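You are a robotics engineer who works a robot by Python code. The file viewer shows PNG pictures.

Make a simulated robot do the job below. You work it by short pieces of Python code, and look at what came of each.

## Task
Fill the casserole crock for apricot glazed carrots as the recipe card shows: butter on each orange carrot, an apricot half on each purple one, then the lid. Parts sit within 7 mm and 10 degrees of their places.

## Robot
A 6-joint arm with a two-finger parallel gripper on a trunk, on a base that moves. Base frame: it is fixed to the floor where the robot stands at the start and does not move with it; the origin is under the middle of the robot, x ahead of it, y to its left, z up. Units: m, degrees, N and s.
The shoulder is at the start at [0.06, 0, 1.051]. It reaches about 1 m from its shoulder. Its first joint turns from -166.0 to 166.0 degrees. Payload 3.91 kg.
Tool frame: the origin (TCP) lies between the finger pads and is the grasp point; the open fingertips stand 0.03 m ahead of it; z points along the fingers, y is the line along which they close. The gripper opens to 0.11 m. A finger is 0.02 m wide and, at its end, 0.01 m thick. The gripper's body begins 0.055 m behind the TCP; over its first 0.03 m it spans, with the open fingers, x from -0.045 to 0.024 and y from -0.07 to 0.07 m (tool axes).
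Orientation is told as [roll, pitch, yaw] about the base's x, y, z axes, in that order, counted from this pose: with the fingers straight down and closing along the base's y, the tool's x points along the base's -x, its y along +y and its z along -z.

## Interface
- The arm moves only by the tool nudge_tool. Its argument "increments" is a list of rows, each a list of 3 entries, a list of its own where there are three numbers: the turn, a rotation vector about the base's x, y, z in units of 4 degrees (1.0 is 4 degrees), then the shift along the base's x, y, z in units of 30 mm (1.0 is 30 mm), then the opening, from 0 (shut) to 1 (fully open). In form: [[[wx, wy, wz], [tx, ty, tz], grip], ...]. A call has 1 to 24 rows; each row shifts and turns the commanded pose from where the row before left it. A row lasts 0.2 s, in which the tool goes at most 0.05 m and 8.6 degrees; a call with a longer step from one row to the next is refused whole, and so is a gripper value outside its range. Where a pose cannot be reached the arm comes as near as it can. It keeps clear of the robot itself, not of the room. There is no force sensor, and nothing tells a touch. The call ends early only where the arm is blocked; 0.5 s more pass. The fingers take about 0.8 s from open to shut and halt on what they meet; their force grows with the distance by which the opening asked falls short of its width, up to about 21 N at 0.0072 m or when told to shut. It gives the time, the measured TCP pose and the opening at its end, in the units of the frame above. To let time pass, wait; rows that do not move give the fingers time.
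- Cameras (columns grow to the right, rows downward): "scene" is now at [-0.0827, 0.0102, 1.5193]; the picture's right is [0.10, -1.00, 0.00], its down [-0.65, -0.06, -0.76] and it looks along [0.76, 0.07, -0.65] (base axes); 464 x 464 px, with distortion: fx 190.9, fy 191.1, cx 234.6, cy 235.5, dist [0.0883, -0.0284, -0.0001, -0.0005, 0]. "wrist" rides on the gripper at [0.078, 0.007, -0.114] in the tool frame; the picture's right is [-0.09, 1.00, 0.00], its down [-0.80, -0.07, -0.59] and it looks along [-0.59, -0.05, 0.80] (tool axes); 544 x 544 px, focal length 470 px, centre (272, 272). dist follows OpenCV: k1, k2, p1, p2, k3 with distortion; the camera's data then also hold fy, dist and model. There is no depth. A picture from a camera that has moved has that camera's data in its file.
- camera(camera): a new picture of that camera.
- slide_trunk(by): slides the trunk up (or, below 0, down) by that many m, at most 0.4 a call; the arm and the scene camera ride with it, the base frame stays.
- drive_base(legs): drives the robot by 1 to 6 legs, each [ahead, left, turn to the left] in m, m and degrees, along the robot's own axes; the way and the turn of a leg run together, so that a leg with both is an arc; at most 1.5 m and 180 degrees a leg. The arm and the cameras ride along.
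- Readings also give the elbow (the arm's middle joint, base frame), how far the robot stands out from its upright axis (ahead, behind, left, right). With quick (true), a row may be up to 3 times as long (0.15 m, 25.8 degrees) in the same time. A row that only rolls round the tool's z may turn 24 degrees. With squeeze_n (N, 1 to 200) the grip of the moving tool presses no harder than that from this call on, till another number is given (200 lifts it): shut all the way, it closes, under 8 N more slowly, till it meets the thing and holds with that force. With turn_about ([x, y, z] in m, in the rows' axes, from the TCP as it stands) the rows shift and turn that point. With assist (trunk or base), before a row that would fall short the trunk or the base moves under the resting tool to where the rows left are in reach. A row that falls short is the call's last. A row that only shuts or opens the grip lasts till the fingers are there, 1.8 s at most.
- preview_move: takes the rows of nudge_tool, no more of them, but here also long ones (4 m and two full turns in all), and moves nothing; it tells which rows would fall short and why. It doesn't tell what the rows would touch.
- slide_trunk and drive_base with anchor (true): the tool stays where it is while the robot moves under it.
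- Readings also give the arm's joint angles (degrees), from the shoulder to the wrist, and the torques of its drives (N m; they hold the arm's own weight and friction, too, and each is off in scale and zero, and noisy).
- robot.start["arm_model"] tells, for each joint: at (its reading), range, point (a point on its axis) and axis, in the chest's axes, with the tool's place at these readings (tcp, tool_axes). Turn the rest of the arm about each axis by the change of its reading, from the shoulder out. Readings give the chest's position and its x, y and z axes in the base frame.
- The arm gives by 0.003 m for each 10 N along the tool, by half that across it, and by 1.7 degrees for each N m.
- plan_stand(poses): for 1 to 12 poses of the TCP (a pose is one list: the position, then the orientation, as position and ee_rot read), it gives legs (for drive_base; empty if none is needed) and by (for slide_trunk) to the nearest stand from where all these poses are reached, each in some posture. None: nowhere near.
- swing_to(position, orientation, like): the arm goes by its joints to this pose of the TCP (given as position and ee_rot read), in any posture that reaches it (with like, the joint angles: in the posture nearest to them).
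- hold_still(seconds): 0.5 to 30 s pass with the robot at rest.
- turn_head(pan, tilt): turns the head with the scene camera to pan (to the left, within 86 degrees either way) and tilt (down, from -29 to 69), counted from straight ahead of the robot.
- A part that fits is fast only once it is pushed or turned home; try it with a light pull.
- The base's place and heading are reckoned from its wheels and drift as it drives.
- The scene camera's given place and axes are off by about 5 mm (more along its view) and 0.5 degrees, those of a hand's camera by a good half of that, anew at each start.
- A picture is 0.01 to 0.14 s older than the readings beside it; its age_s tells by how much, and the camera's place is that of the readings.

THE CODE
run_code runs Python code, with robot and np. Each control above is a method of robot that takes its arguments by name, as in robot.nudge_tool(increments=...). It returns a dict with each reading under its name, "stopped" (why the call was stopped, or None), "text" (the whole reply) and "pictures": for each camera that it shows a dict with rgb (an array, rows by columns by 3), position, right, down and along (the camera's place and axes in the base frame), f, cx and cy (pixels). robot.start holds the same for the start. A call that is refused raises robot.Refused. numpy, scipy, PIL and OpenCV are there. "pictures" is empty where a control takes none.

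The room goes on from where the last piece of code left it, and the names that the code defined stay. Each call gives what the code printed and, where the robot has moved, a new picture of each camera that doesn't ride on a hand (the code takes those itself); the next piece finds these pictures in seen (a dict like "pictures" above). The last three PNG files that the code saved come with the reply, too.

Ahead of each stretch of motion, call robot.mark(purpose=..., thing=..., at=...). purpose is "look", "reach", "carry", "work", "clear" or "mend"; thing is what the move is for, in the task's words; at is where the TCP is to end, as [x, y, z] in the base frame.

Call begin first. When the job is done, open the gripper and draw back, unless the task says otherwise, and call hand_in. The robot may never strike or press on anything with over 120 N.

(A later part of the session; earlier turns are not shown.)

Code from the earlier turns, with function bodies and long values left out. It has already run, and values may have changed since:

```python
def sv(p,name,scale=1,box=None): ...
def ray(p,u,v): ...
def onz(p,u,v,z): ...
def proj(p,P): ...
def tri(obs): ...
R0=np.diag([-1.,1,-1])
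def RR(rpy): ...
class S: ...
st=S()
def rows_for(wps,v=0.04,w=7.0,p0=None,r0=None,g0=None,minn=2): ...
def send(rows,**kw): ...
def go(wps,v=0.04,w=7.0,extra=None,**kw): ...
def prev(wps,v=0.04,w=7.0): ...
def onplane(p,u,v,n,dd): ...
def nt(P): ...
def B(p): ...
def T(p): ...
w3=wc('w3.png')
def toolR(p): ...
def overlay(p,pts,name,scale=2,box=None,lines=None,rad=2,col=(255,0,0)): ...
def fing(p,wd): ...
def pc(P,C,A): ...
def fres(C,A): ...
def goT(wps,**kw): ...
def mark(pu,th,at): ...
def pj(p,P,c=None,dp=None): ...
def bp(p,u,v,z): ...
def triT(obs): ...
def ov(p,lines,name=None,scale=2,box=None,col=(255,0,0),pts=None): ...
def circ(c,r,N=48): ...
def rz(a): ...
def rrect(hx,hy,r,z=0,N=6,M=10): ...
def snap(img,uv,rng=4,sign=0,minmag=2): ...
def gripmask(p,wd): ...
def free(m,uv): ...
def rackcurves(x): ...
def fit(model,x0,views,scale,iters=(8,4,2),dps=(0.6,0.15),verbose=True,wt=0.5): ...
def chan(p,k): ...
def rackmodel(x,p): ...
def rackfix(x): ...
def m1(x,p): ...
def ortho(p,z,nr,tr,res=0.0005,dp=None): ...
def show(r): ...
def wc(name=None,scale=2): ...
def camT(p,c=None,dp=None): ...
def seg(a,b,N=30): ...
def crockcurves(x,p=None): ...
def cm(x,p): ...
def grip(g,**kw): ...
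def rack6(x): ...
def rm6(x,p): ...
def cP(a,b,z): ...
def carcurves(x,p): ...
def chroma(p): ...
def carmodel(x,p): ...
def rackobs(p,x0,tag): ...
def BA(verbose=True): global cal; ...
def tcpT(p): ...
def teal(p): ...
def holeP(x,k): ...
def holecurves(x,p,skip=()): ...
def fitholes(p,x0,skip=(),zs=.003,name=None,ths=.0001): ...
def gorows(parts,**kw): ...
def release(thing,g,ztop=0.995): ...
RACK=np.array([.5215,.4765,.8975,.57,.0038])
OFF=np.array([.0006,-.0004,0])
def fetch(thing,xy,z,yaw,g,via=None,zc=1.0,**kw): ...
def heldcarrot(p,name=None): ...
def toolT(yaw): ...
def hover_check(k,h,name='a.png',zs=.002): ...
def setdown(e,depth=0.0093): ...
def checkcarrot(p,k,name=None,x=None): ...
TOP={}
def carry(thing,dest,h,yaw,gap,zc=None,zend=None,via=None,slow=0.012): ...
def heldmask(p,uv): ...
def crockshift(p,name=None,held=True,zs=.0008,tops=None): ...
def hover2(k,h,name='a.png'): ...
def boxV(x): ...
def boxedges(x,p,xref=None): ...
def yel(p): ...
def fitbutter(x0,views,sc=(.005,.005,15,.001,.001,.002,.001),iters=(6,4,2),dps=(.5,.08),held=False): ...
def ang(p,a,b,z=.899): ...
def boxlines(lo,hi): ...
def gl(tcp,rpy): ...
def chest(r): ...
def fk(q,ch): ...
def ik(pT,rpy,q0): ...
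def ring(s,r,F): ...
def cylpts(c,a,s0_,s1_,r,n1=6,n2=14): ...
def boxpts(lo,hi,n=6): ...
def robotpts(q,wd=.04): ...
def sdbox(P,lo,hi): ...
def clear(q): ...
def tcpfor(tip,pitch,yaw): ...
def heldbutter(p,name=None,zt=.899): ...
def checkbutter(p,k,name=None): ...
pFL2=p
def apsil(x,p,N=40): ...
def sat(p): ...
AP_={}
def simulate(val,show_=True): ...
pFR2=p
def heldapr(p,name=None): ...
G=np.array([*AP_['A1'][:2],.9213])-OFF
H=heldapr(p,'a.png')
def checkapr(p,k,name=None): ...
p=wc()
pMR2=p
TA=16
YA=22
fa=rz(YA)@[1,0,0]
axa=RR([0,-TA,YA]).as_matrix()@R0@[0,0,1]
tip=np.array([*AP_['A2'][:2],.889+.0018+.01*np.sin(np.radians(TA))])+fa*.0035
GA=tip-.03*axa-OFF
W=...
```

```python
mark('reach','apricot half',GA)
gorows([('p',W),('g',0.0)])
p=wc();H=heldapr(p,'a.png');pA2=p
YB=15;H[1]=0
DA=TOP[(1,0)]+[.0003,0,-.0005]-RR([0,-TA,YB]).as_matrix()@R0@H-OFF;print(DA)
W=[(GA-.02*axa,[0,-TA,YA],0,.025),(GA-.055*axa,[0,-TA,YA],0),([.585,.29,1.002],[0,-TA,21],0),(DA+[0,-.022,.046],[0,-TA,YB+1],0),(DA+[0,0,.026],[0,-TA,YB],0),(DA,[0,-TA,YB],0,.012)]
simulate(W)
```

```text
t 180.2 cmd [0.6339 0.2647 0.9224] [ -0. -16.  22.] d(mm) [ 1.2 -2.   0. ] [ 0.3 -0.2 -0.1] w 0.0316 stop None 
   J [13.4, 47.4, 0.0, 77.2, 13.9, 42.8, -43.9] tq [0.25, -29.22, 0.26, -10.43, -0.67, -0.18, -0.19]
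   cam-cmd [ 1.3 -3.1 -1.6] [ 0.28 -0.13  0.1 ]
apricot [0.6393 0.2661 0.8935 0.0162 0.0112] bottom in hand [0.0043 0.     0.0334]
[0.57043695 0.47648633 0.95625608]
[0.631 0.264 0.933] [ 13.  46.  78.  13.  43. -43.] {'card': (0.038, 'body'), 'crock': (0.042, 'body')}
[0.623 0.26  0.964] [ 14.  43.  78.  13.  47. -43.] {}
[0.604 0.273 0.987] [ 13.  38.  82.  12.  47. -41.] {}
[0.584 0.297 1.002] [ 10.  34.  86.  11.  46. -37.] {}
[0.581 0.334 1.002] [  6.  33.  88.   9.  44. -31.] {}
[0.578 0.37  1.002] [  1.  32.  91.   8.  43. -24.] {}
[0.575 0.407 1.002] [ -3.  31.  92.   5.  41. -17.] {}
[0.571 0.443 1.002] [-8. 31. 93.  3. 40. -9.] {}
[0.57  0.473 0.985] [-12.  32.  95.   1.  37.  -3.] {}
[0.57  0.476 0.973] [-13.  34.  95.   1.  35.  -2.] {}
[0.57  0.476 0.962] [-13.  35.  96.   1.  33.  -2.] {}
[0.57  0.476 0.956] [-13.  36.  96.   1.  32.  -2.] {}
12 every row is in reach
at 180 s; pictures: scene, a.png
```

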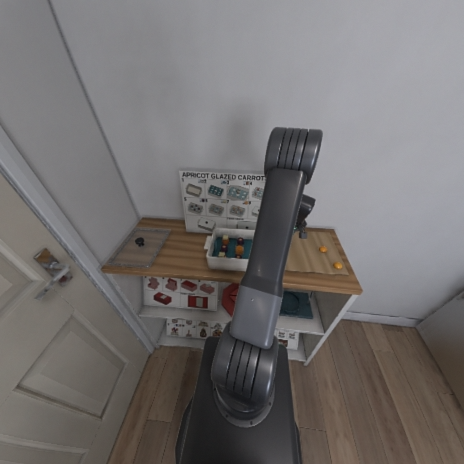

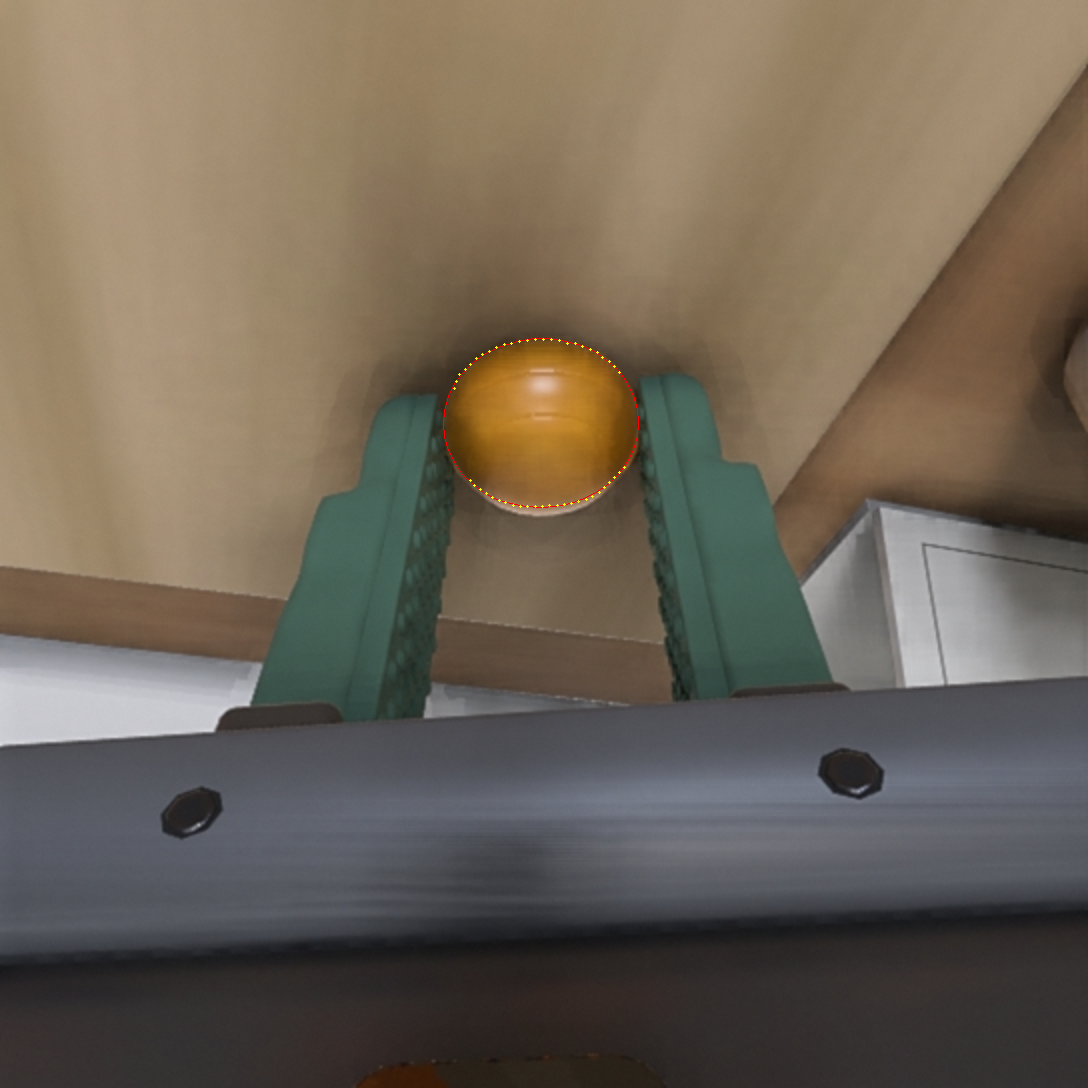

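```python
mark('carry','apricot half onto the back purple carrot',DA)
gorows([('p',W)])
p=wc('b.png');assert p['wd']>0.028
release('apricot half on the back purple carrot',0.40,1.0)
p=wc();checkapr(p,(1,0),'a.png');pBM2=p
G=np.array([*AP_['A3'][:2],.9213])-OFF
W=[([.571,.436,1.005],[0,-15,14],.42),([.582,.135,1.0],[0,-2,2],.43),(G+[0,0,.05],0,.43),(G,0,.43,.02)]
simulate(W,False)
mark('reach','apricot half',G)
gorows([('p',W),('g',0.0)])
p=wc();H=heldapr(p,'c.png');pA3=p
```

```text
t 183.1 cmd [0.5704 0.4765 0.9563] [ -0. -16.  15.] d(mm) [2.  0.9 1.6] [ 0.  -0.2  0.1] w 0.0316 stop None 
   J [-12.5, 35.6, 0.0, 95.7, 1.1, 32.6, -2.7] tq [0.06, -22.57, 0.49, -10.37, -0.79, -0.22, -0.16]
   cam-cmd [ 2.   0.2 -0.7] [ 0.08 -0.12  0.07]
t 184.5 cmd [0.5704 0.4765 1.    ] [ -0. -16.  15.] d(mm) [ 0.7 -0.4 -1.1] [ 0.  -0.2  0.1] w 0.0436 stop None 
   J [-12.6, 31.1, 0.0, 93.8, 0.9, 39.0, -2.4] tq [-0.47, -20.49, 0.45, -10.67, -0.92, -0.27, -0.13]
   cam-cmd [ 0.4 -0.7 -1.2] [ 0.06 -0.15  0.04]
(1, 0) [0.5769 0.4777 0.9278 0.0164 0.0114] off mm [0.4 0.6]
14 every row is in reach
t 190.1 cmd [0.5839 0.1033 0.9213] [ 0.  0. -0.] d(mm) [ 0.5 -0.1  1.2] [ 0.2  0.  -0.1] w 0.0317 stop None 
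   J [26.3, 53.2, 0.0, 66.3, 0.2, 60.5, -25.6] tq [-0.53, -31.87, 0.67, -10.95, -1.04, 0.12, -0.11]
   cam-cmd [ 1.8 -1.2 -0.5] [ 0.17 -0.09 -0.08]
apricot [0.5853 0.1031 0.8935 0.0162 0.0117] bottom in hand [-0.0009 -0.0001  0.0325]
at 190 s; pictures: scene, b.png, a.png, c.png
```

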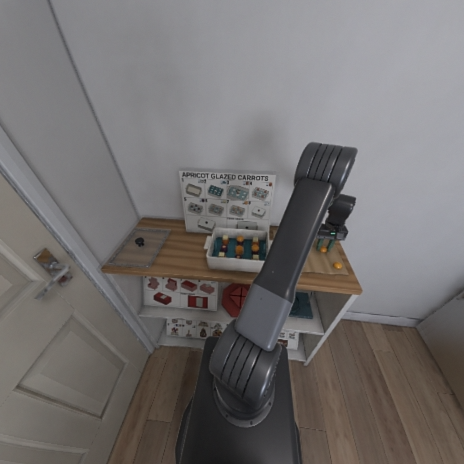

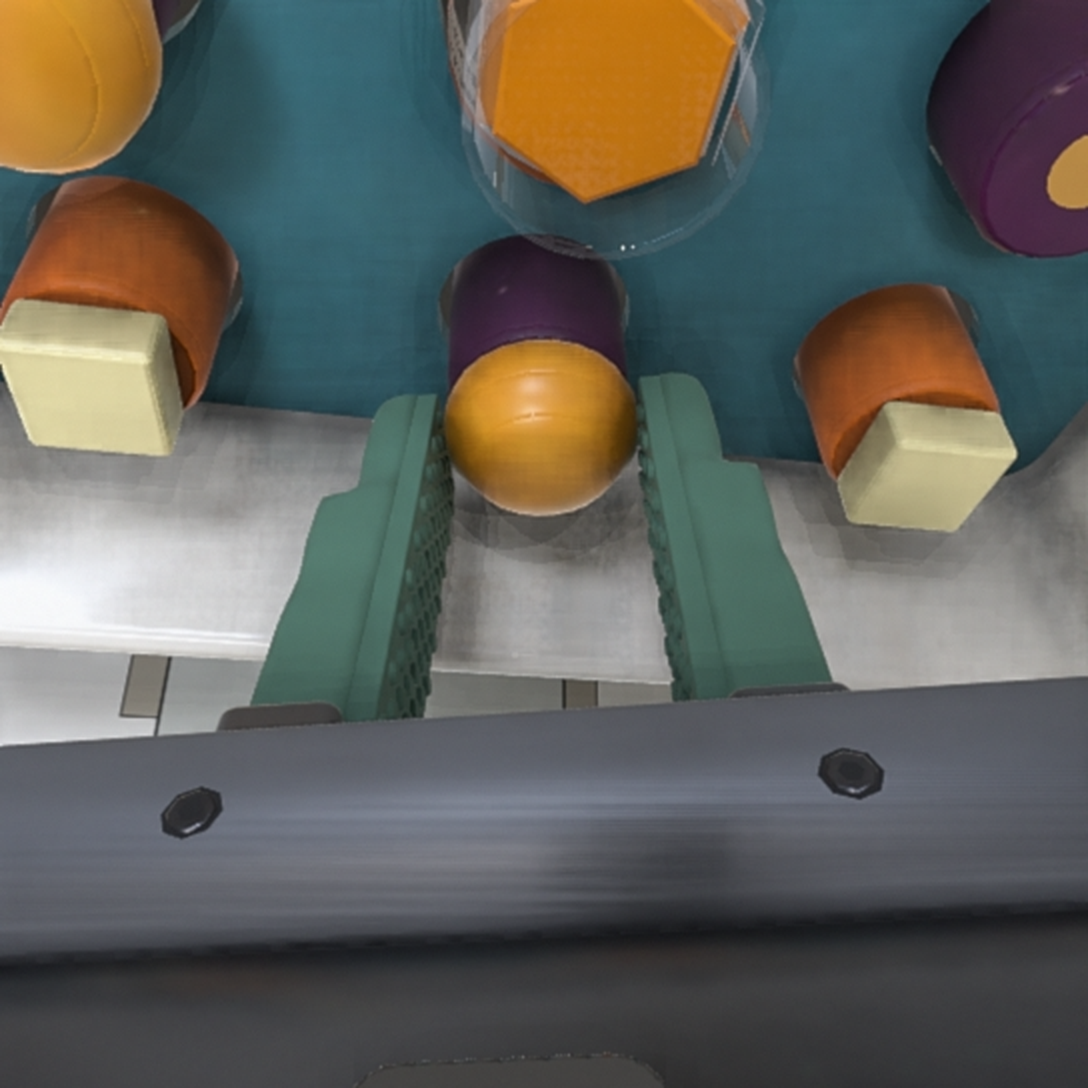

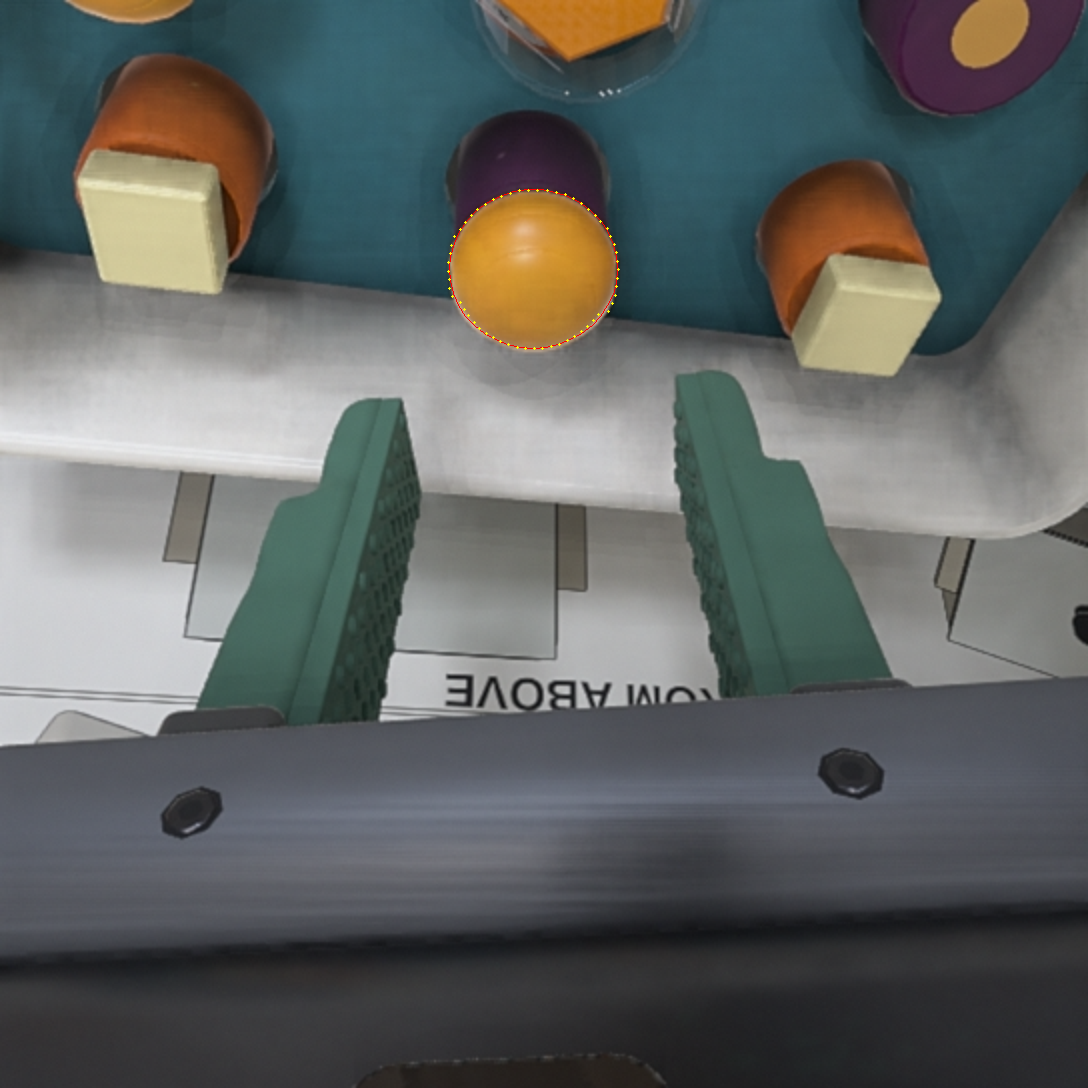

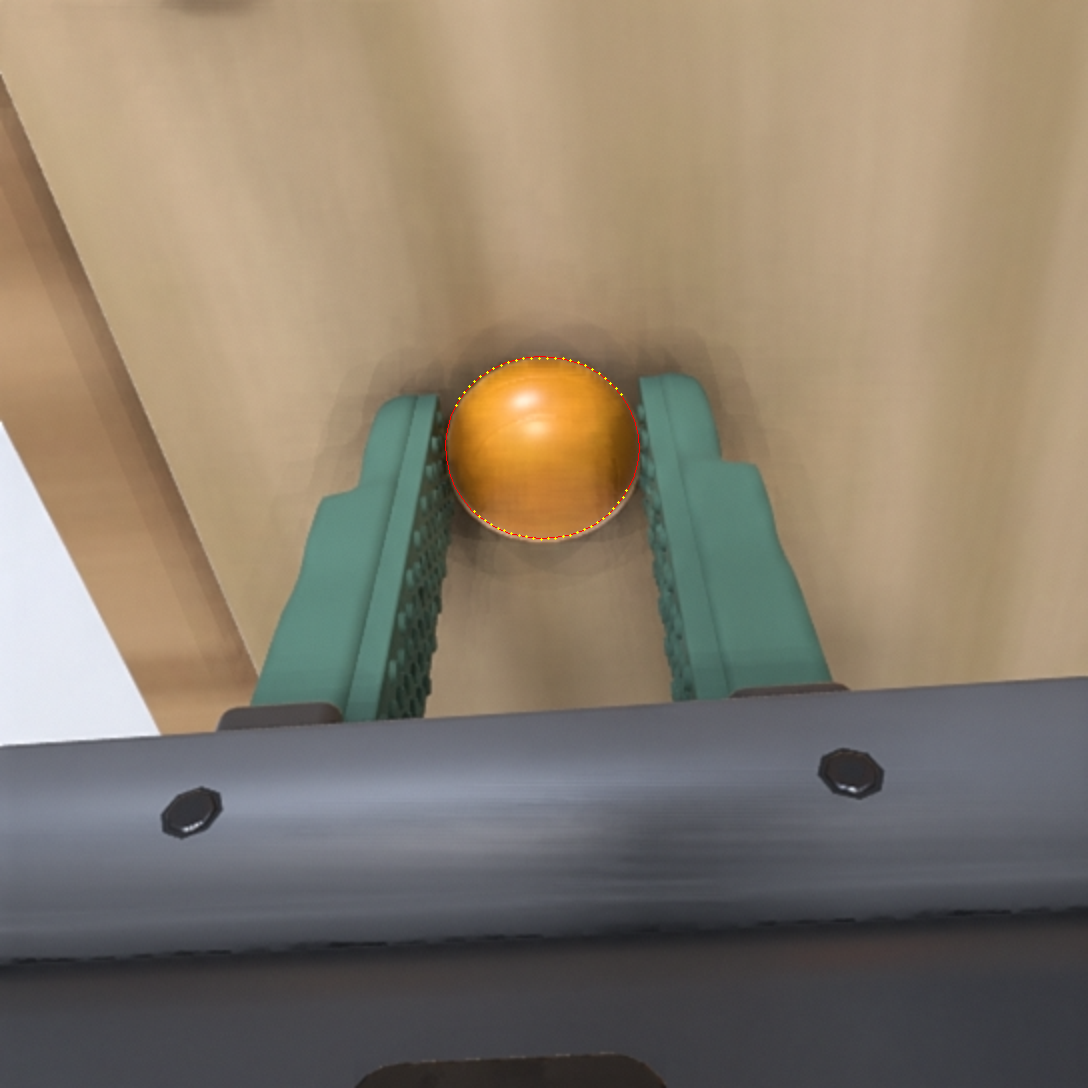

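```python
H[1]=0
carry('apricot half onto the front purple carrot',TOP[(-1,0)],H,0,-0.0005)
p=wc();assert p['wd']>0.028
release('apricot half on the front purple carrot',0.40,1.0)
p=wc();checkapr(p,(-1,0),'a.png');pFM2=p
fetch('apricot half',(.495,.0672),0.9213,10,0.43)
p=wc();H=heldapr(p,'c.png');pA4=p
```

```text
t 194.1 cmd [0.4651 0.4768 0.9554] [ 0.  0. -0.] d(mm) [1.6 0.2 1.2] [ 0.2  0.  -0.1] w 0.0317 stop None 
   J [-16.3, 30.2, 0.0, 103.8, 0.3, 45.9, 16.9] tq [-0.41, -18.42, 0.55, -8.79, -0.81, 0.02, -0.19]
   cam-cmd [ 1.6 -0.6 -0.5] [ 0.13  0.04 -0.06]
t 195.8 cmd [0.4651 0.4768 1.    ] [ 0.  0. -0.] d(mm) [0.4 0.2 0. ] [ 0.2  0.  -0.1] w 0.0436 stop None 
   J [-16.2, 25.3, 0.0, 101.3, 0.2, 53.3, 16.9] tq [-0.22, -17.21, 0.21, -10.26, -0.94, 0.01, -0.13]
   cam-cmd [ 1.8 -1.2 -0. ] [ 0.16 -0.   -0.08]
(-1, 0) [0.467  0.4776 0.9279 0.0166 0.0118] off mm [0.5 1.7]
t 201.8 cmd [0.4944 0.0676 0.9213] [ 0.  0. 10.] d(mm) [ 1.5  0.8 -0.2] [ 0.4  0.2 -0.1] w 0.0319 stop None 
   J [33.6, 48.0, 0.0, 77.1, 0.2, 55.2, -42.9] tq [-0.64, -28.84, 0.38, -10.36, -1.02, 0.02, -0.14]
   cam-cmd [ 1.6 -1.3 -0.4] [ 0.35  0.17 -0.09]
apricot [0.4934 0.0679 0.8935 0.0159 0.0117] bottom in hand [0.0014 0.0002 0.0321]
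at 202 s; pictures: scene, a.png, c.png
```

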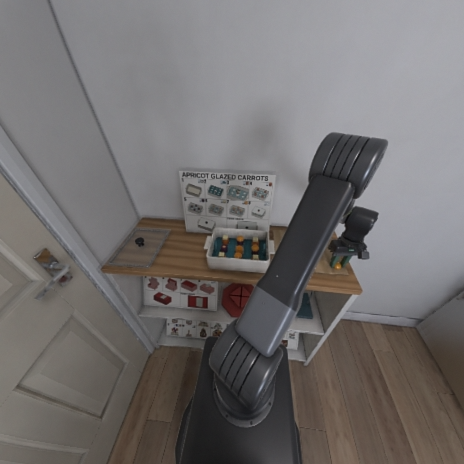

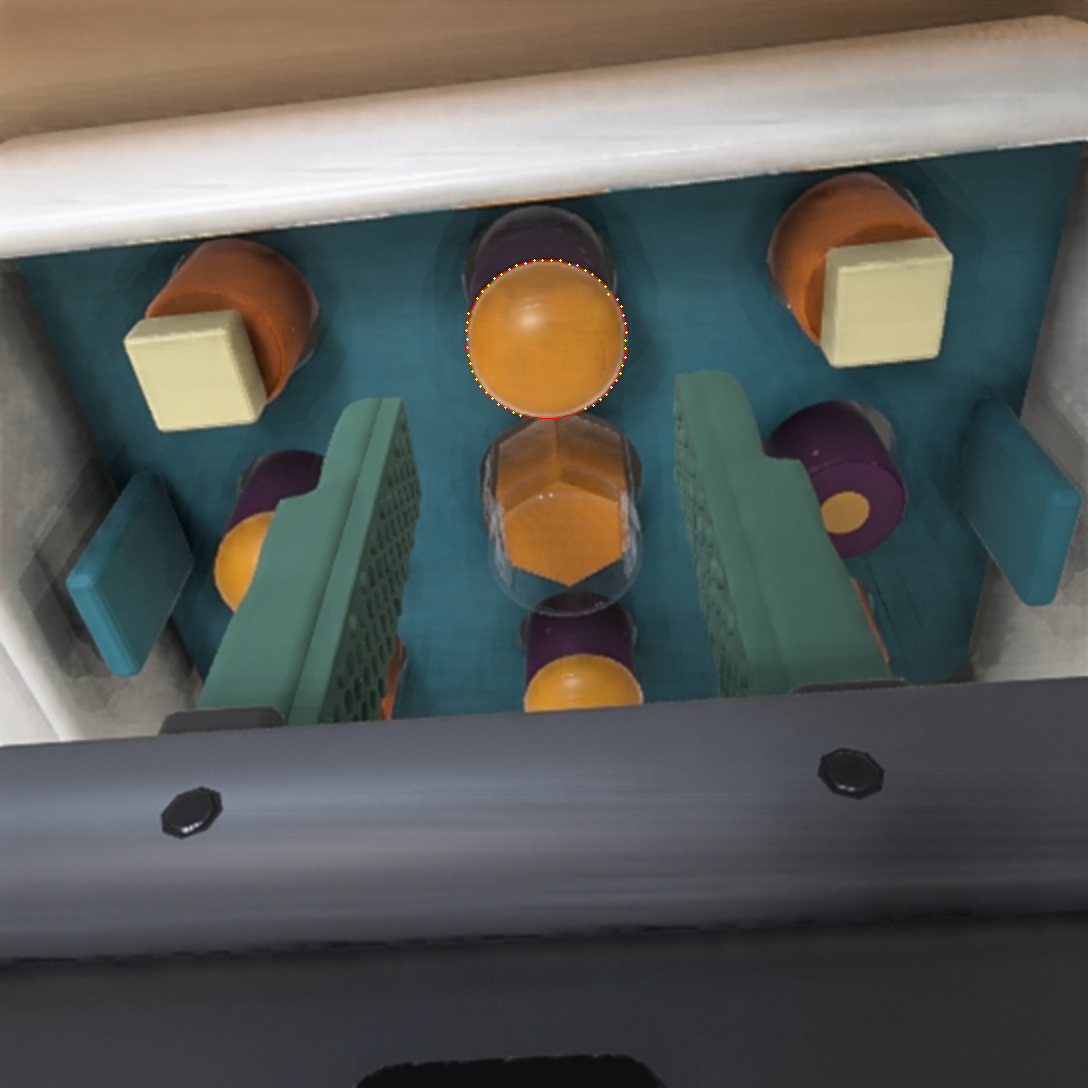

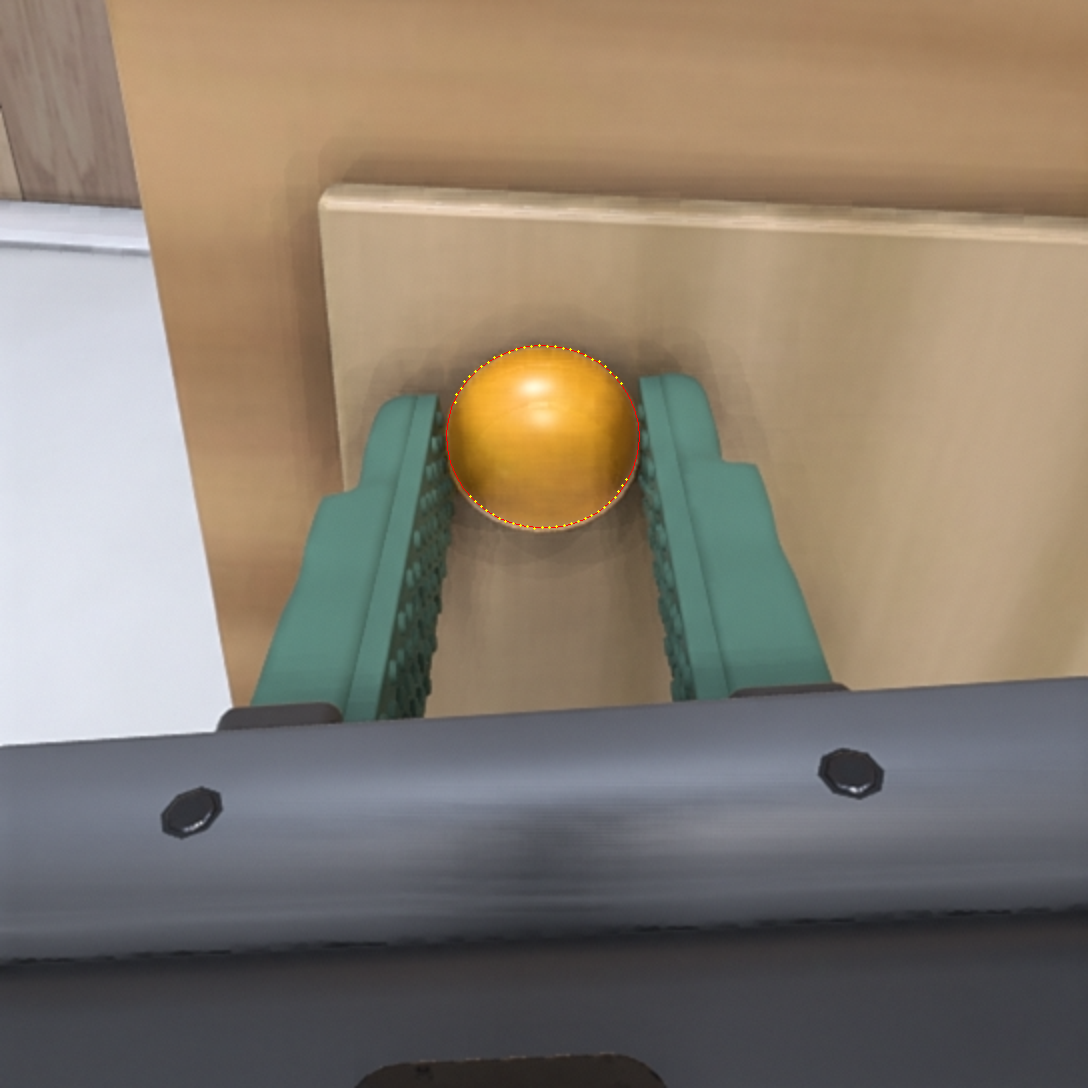

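```python
H[1]=0
print(checkcarrot(pFL2,(0,1)))
carry('apricot half onto the left purple carrot',TOP[(0,1)]+[0,-.0002,0],H,45,-0.0005)
p=wc();assert p['wd']>0.028
release('apricot half on the left purple carrot',0.40,1.0)
p=wc();checkapr(p,(0,1),'a.png');pML2=p
sv(w3,'b.png',5,(400,50,544,350))
```

```text
(0, 1) top [0.5204 0.5453 0.9235 0.0144 0.0063 0.8885] off mm [-0.4 -1.2]
[0.520445   0.54528216 0.92345703]
t 206.1 cmd [0.5215 0.5464 0.955 ] [ 0.  0. 45.] d(mm) [0.5 0.4 1.5] [0.2 0.1 0. ] w 0.0319 stop None 
   J [-22.5, 36.7, 0.0, 91.9, 0.2, 51.5, -21.8] tq [-0.18, -22.7, 0.17, -9.88, -0.86, 0.03, -0.13]
   cam-cmd [0.3 1.1 0.2] [0.05 0.16 0.02]
t 207.5 cmd [0.5215 0.5464 1.    ] [ 0.  0. 45.] d(mm) [-0.3 -0.8  0.4] [0.2 0.2 0. ] w 0.044 stop None 
   J [-22.5, 32.5, 0.0, 89.6, 0.2, 58.1, -21.8] tq [-0.87, -22.27, 0.29, -11.46, -0.99, 0.17, -0.1]
   cam-cmd [1.1 0.5 1.3] [0.03 0.2  0.03]
(0, 1) [0.5214 0.546  0.9279 0.0167 0.0119] off mm [ 0.6 -0.5]
at 208 s; pictures: scene, a.png, b.png
```

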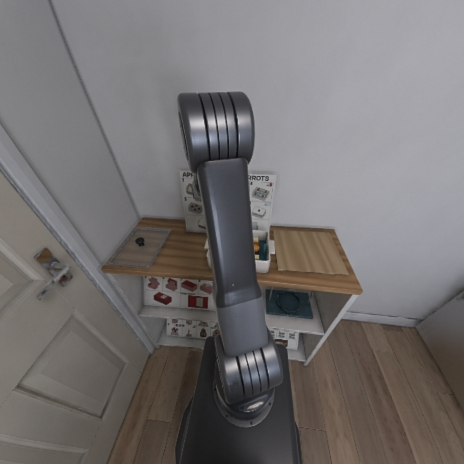

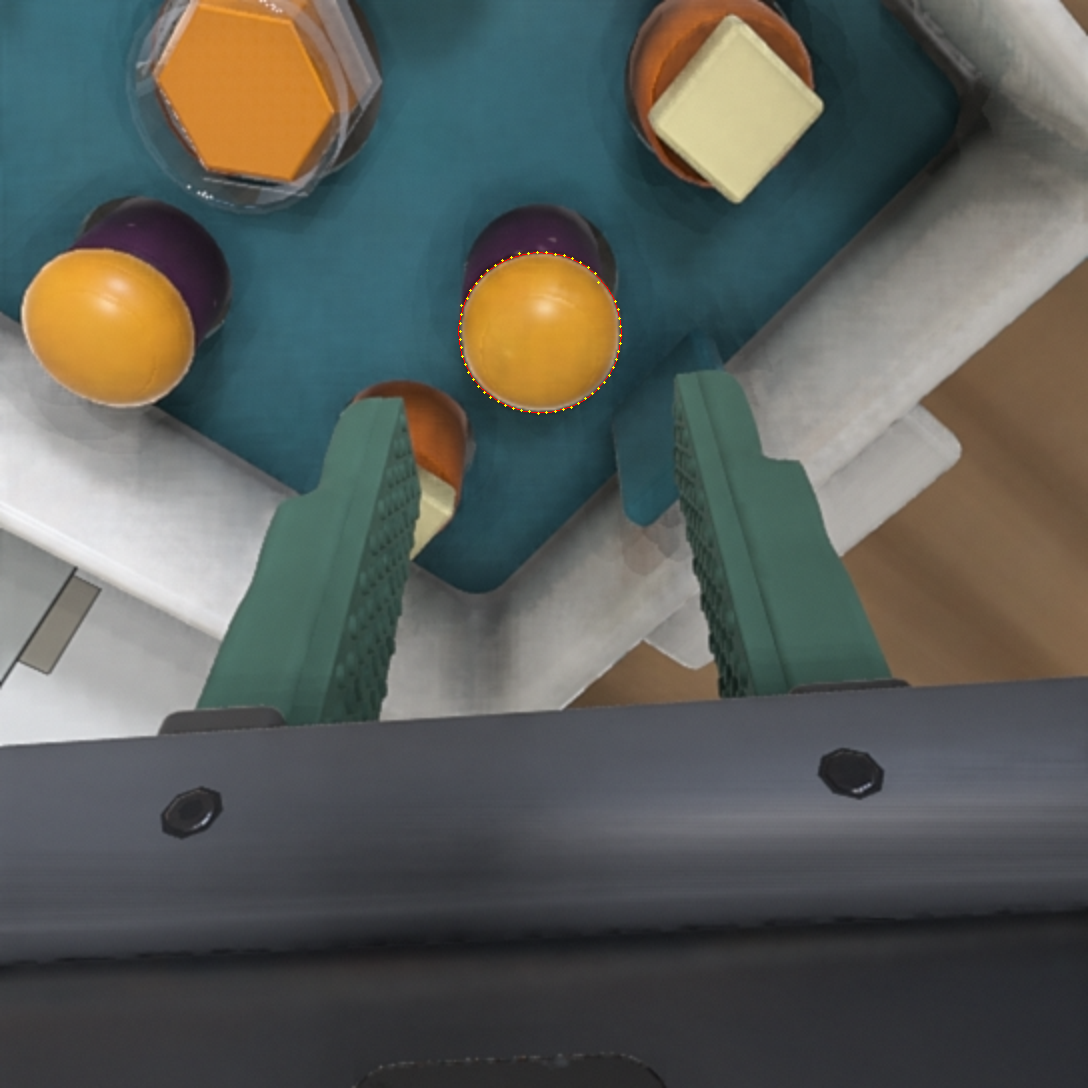

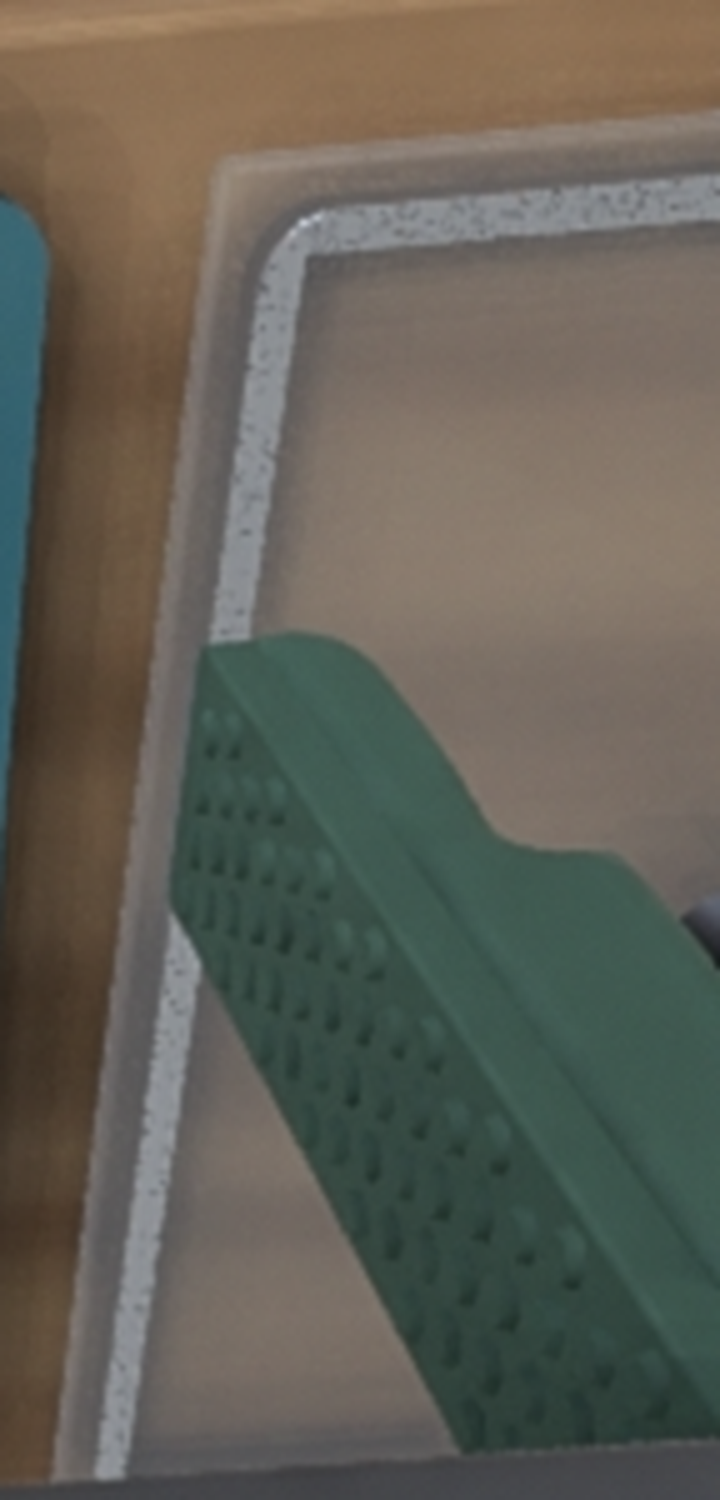

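```python
sn=seen['scene'];sv(sn,'a.png',7,(60,170,200,370))
print('lid corner',[bp(w3,400+215/5,50+160/5,z).round(4) for z in(.888,.892)],'lip',bp(w3,400+305/5,50+255/5,.888),bp(w3,400+125/5,50+1470/5,.888))
o,d=ray(sn,140.5,240);o=T(o);d=T(d)
C,A=camT(pFR2);d2=A@np.array([(502/2-272)/469.5,(638/2-272)/469.5,1]);d2/=np.linalg.norm(d2)
M=sum(np.eye(3)-np.outer(k,k) for k in(d,d2));b=(np.eye(3)-np.outer(d,d))@o+(np.eye(3)-np.outer(d2,d2))@C;print('knob',np.linalg.solve(M,b))
for tt in(.92,.93,.94): print(C+d2*(tt-C[1])/d2[1])
for uv in[(152,351),(120,402),(84,460)]: print('floor',T(onz(sn,*uv,0)).round(3))
for uv in[(103,268),(142,217)]: print('top',T(onz(sn,*uv,.88)).round(3))
print('wall line from wrist',bp(pFR2,560/2,606/2,.88),bp(pFR2,450/2,616/2,.88))
sv(pFR2,'b.png',6,(100,270,350,360))
```

```text
lid corner [array([0.3966, 0.8392, 0.888 ]), array([0.3955, 0.8379, 0.892 ])] lip [0.40941796 0.85251768 0.888     ] [0.62960712 0.85505948 0.888     ]
knob [0.5245454  0.92479218 0.923711  ]
[0.5191704  0.92       0.91885337]
[0.52003601 0.93       0.91707196]
[0.52090162 0.94       0.91529055]
floor [0.385 1.062 0.   ]
floor [0.115 1.128 0.   ]
floor [-0.116  1.183  0.   ]
top [0.398 1.033 0.88 ]
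top [0.767 1.051 0.88 ]
wall line from wrist [0.47867984 1.00921201 0.88      ] [0.56978265 1.01940361 0.88      ]
at 208 s; pictures: a.png, b.png
```

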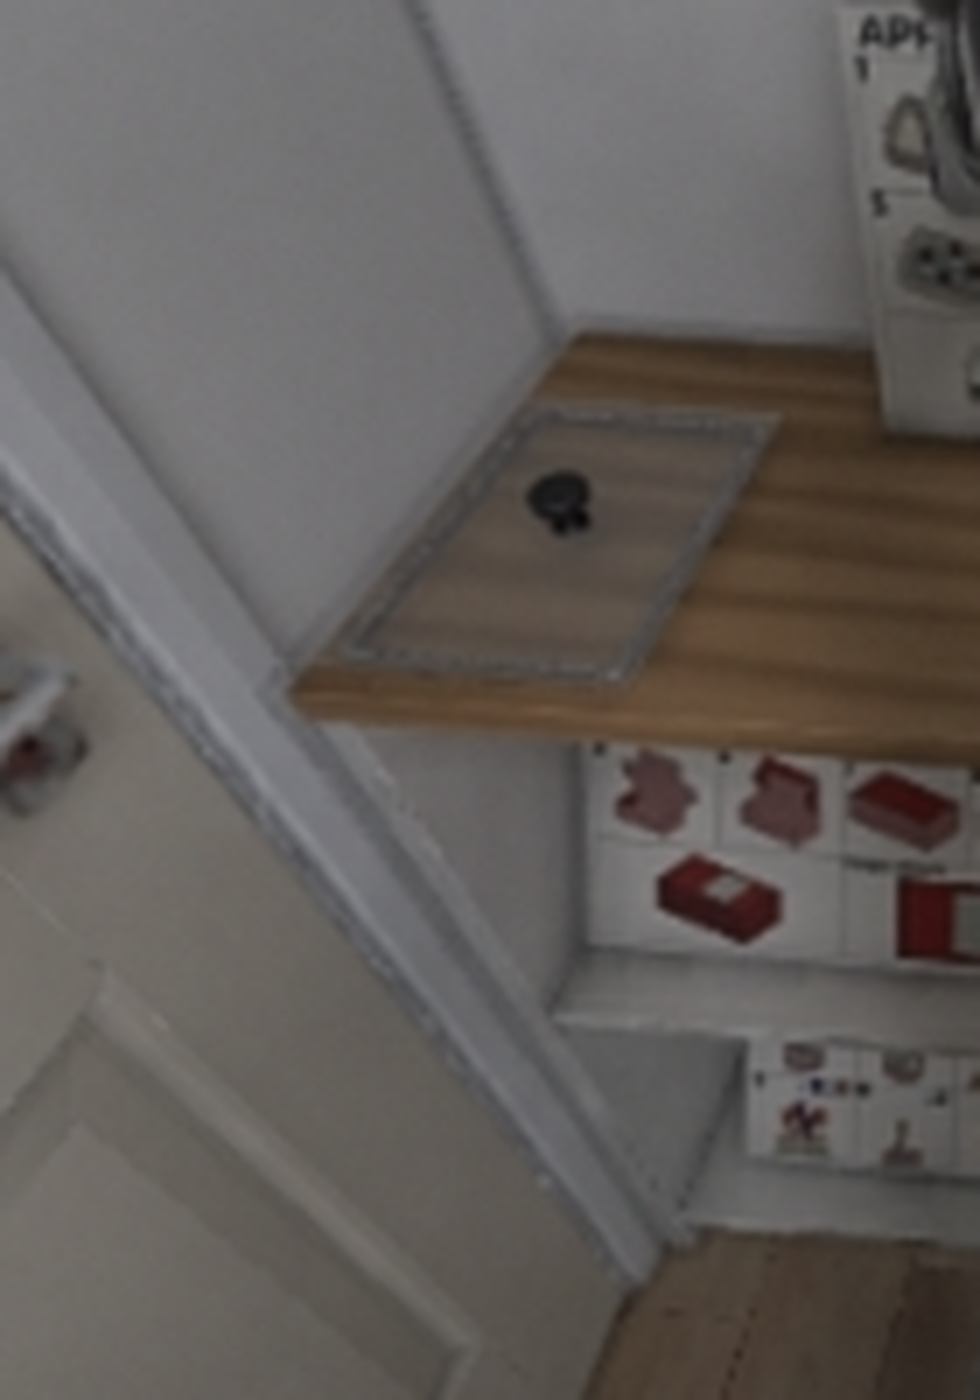

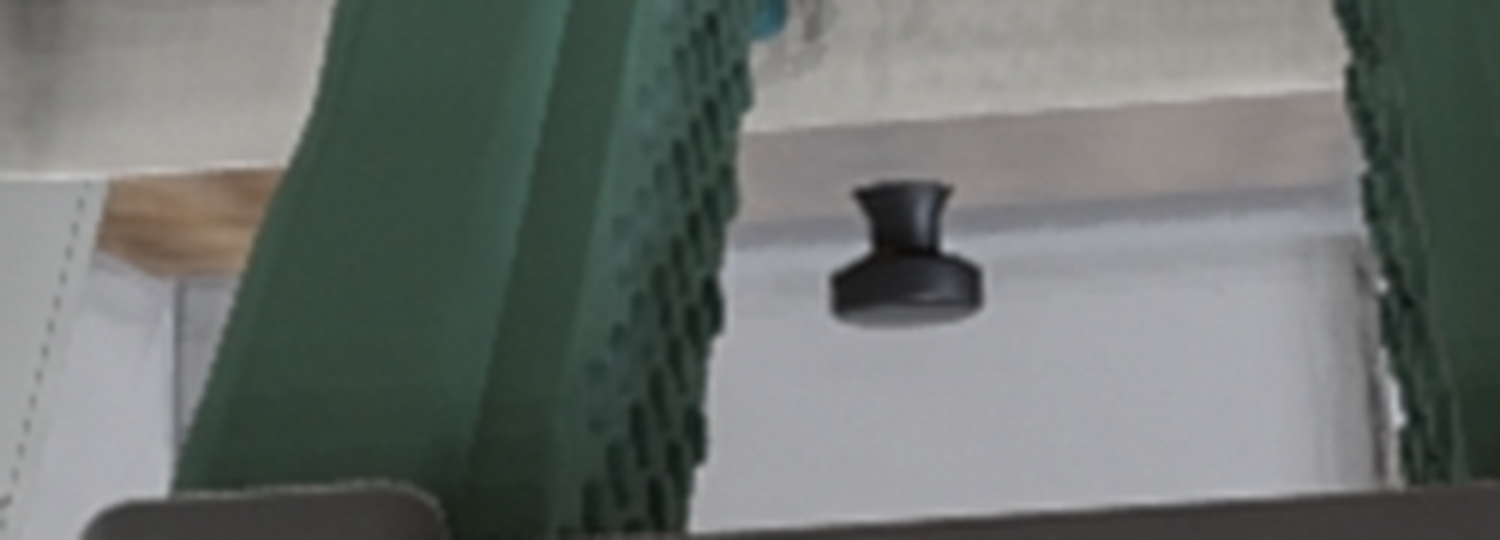

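```python
LW=1.04
W=[([.521,.60,1.02],52,.6),([.523,.83,1.075],90,1.0)]
simulate(W,False);print(clear(ik([.523,.83,1.075],[0,0,90],st.last['joint angles'])),clear(ik([.523,.937,.93],[0,0,90],st.last['joint angles'])))
mark('reach','lid by its knob',[.523,.937,.93])
gorows([('p',W)],squeeze_n=200)
pL1=wc('a.png')
```

```text
9 every row is in reach
{} {'lwall': (0.021, 'housing')}
t 209.8 cmd [0.523 0.83  1.075] [ 0.  0. 90.] d(mm) [ 0.5 -0.1 -0.1] [ 0.5  0.3 -0.1] w 0.11 stop None 
   J [-47.0, 44.3, 0.0, 55.8, 0.3, 80.3, -42.2] tq [-0.36, -28.79, 0.32, -14.05, -1.06, -0.03, -0.13]
   cam-cmd [1.7 1.  0.2] [-0.21  0.39 -0.14]
at 210 s; pictures: scene, a.png
```

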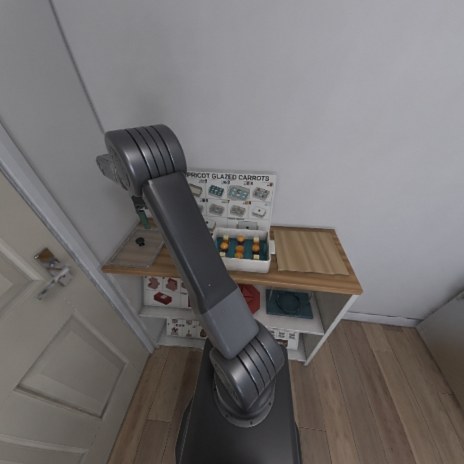

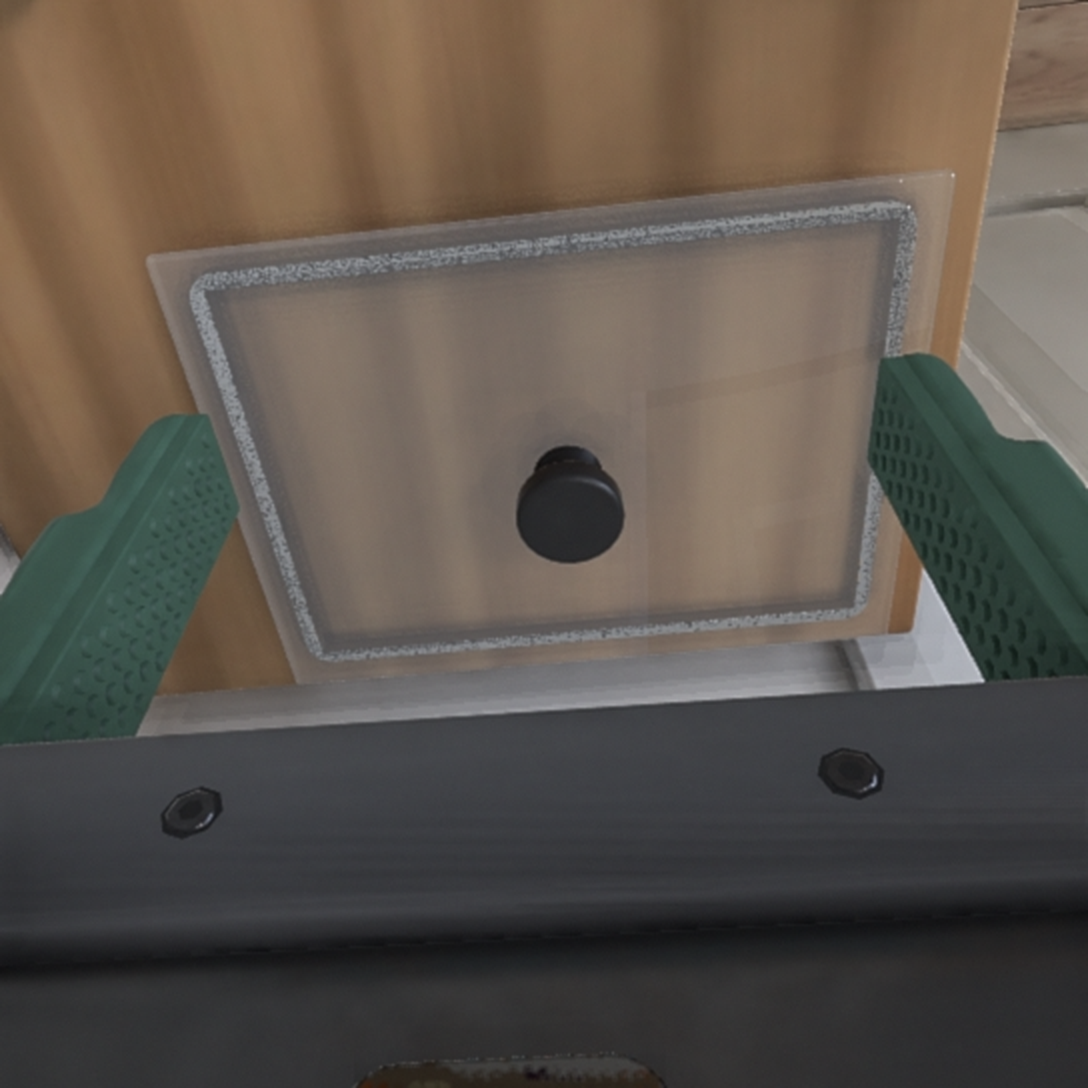

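```python
print('corner',triT([(w3,400+216/5,50+158/5),(pL1,955/2,171/2)]),'lip inner',triT([(w3,400+305/5,50+255/5),(pL1,889/2,221/2)]))
print('knob top',triT([(pFR2,100+907/6,270+315/6),(pL1,571/2,518/2)]))
for z in(.88,.888,.893):
    print(z,'plate',[bp(pL1,u/2,v/2,z)[:2].round(4).tolist() for u,v in[(955,171),(146,257),(297,684),(890,634)]],'\n   lip in',[bp(pL1,u/2,v/2,z)[:2].round(4).tolist() for u,v in[(889,221),(205,291),(325,652),(855,607)]])
print('table left edge',bp(pL1,900/2,633/2,.88),bp(pL1,200/2,691/2,.88))
sv(pL1,'a.png',8,(400,70,520,190));sv(pL1,'b.png',7,(230,200,480,350))
```

```text
corner (array([0.3967, 0.8394, 0.8869]), [[-0.6, 0.0], [-0.0, 0.6]]) lip inner (array([0.4122, 0.8554, 0.8792]), [[-0.6, 0.0], [0.0, 0.6]])
knob top (array([0.521 , 0.9316, 0.9218]), [[-0.6, 0.0], [1.2, 0.0]])
0.88 plate [[0.394, 0.8411], [0.653, 0.844], [0.6516, 1.0388], [0.3898, 1.0345]] 
   lip in [[0.4125, 0.8548], [0.6374, 0.857], [0.6347, 1.0209], [0.4065, 1.0176]]
0.888 plate [[0.3972, 0.8387], [0.6494, 0.8415], [0.648, 1.0312], [0.3932, 1.027]] 
   lip in [[0.4153, 0.8521], [0.6342, 0.8541], [0.6316, 1.0138], [0.4094, 1.0105]]
0.893 plate [[0.3992, 0.8372], [0.6471, 0.8399], [0.6458, 1.0264], [0.3953, 1.0223]] 
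   lip in [[0.417, 0.8503], [0.6322, 0.8524], [0.6297, 1.0093], [0.4113, 1.0061]]
table left edge [0.38560139 1.03431332 0.88      ] [0.69603757 1.03876507 0.88      ]
at 210 s; pictures: a.png, b.png
```

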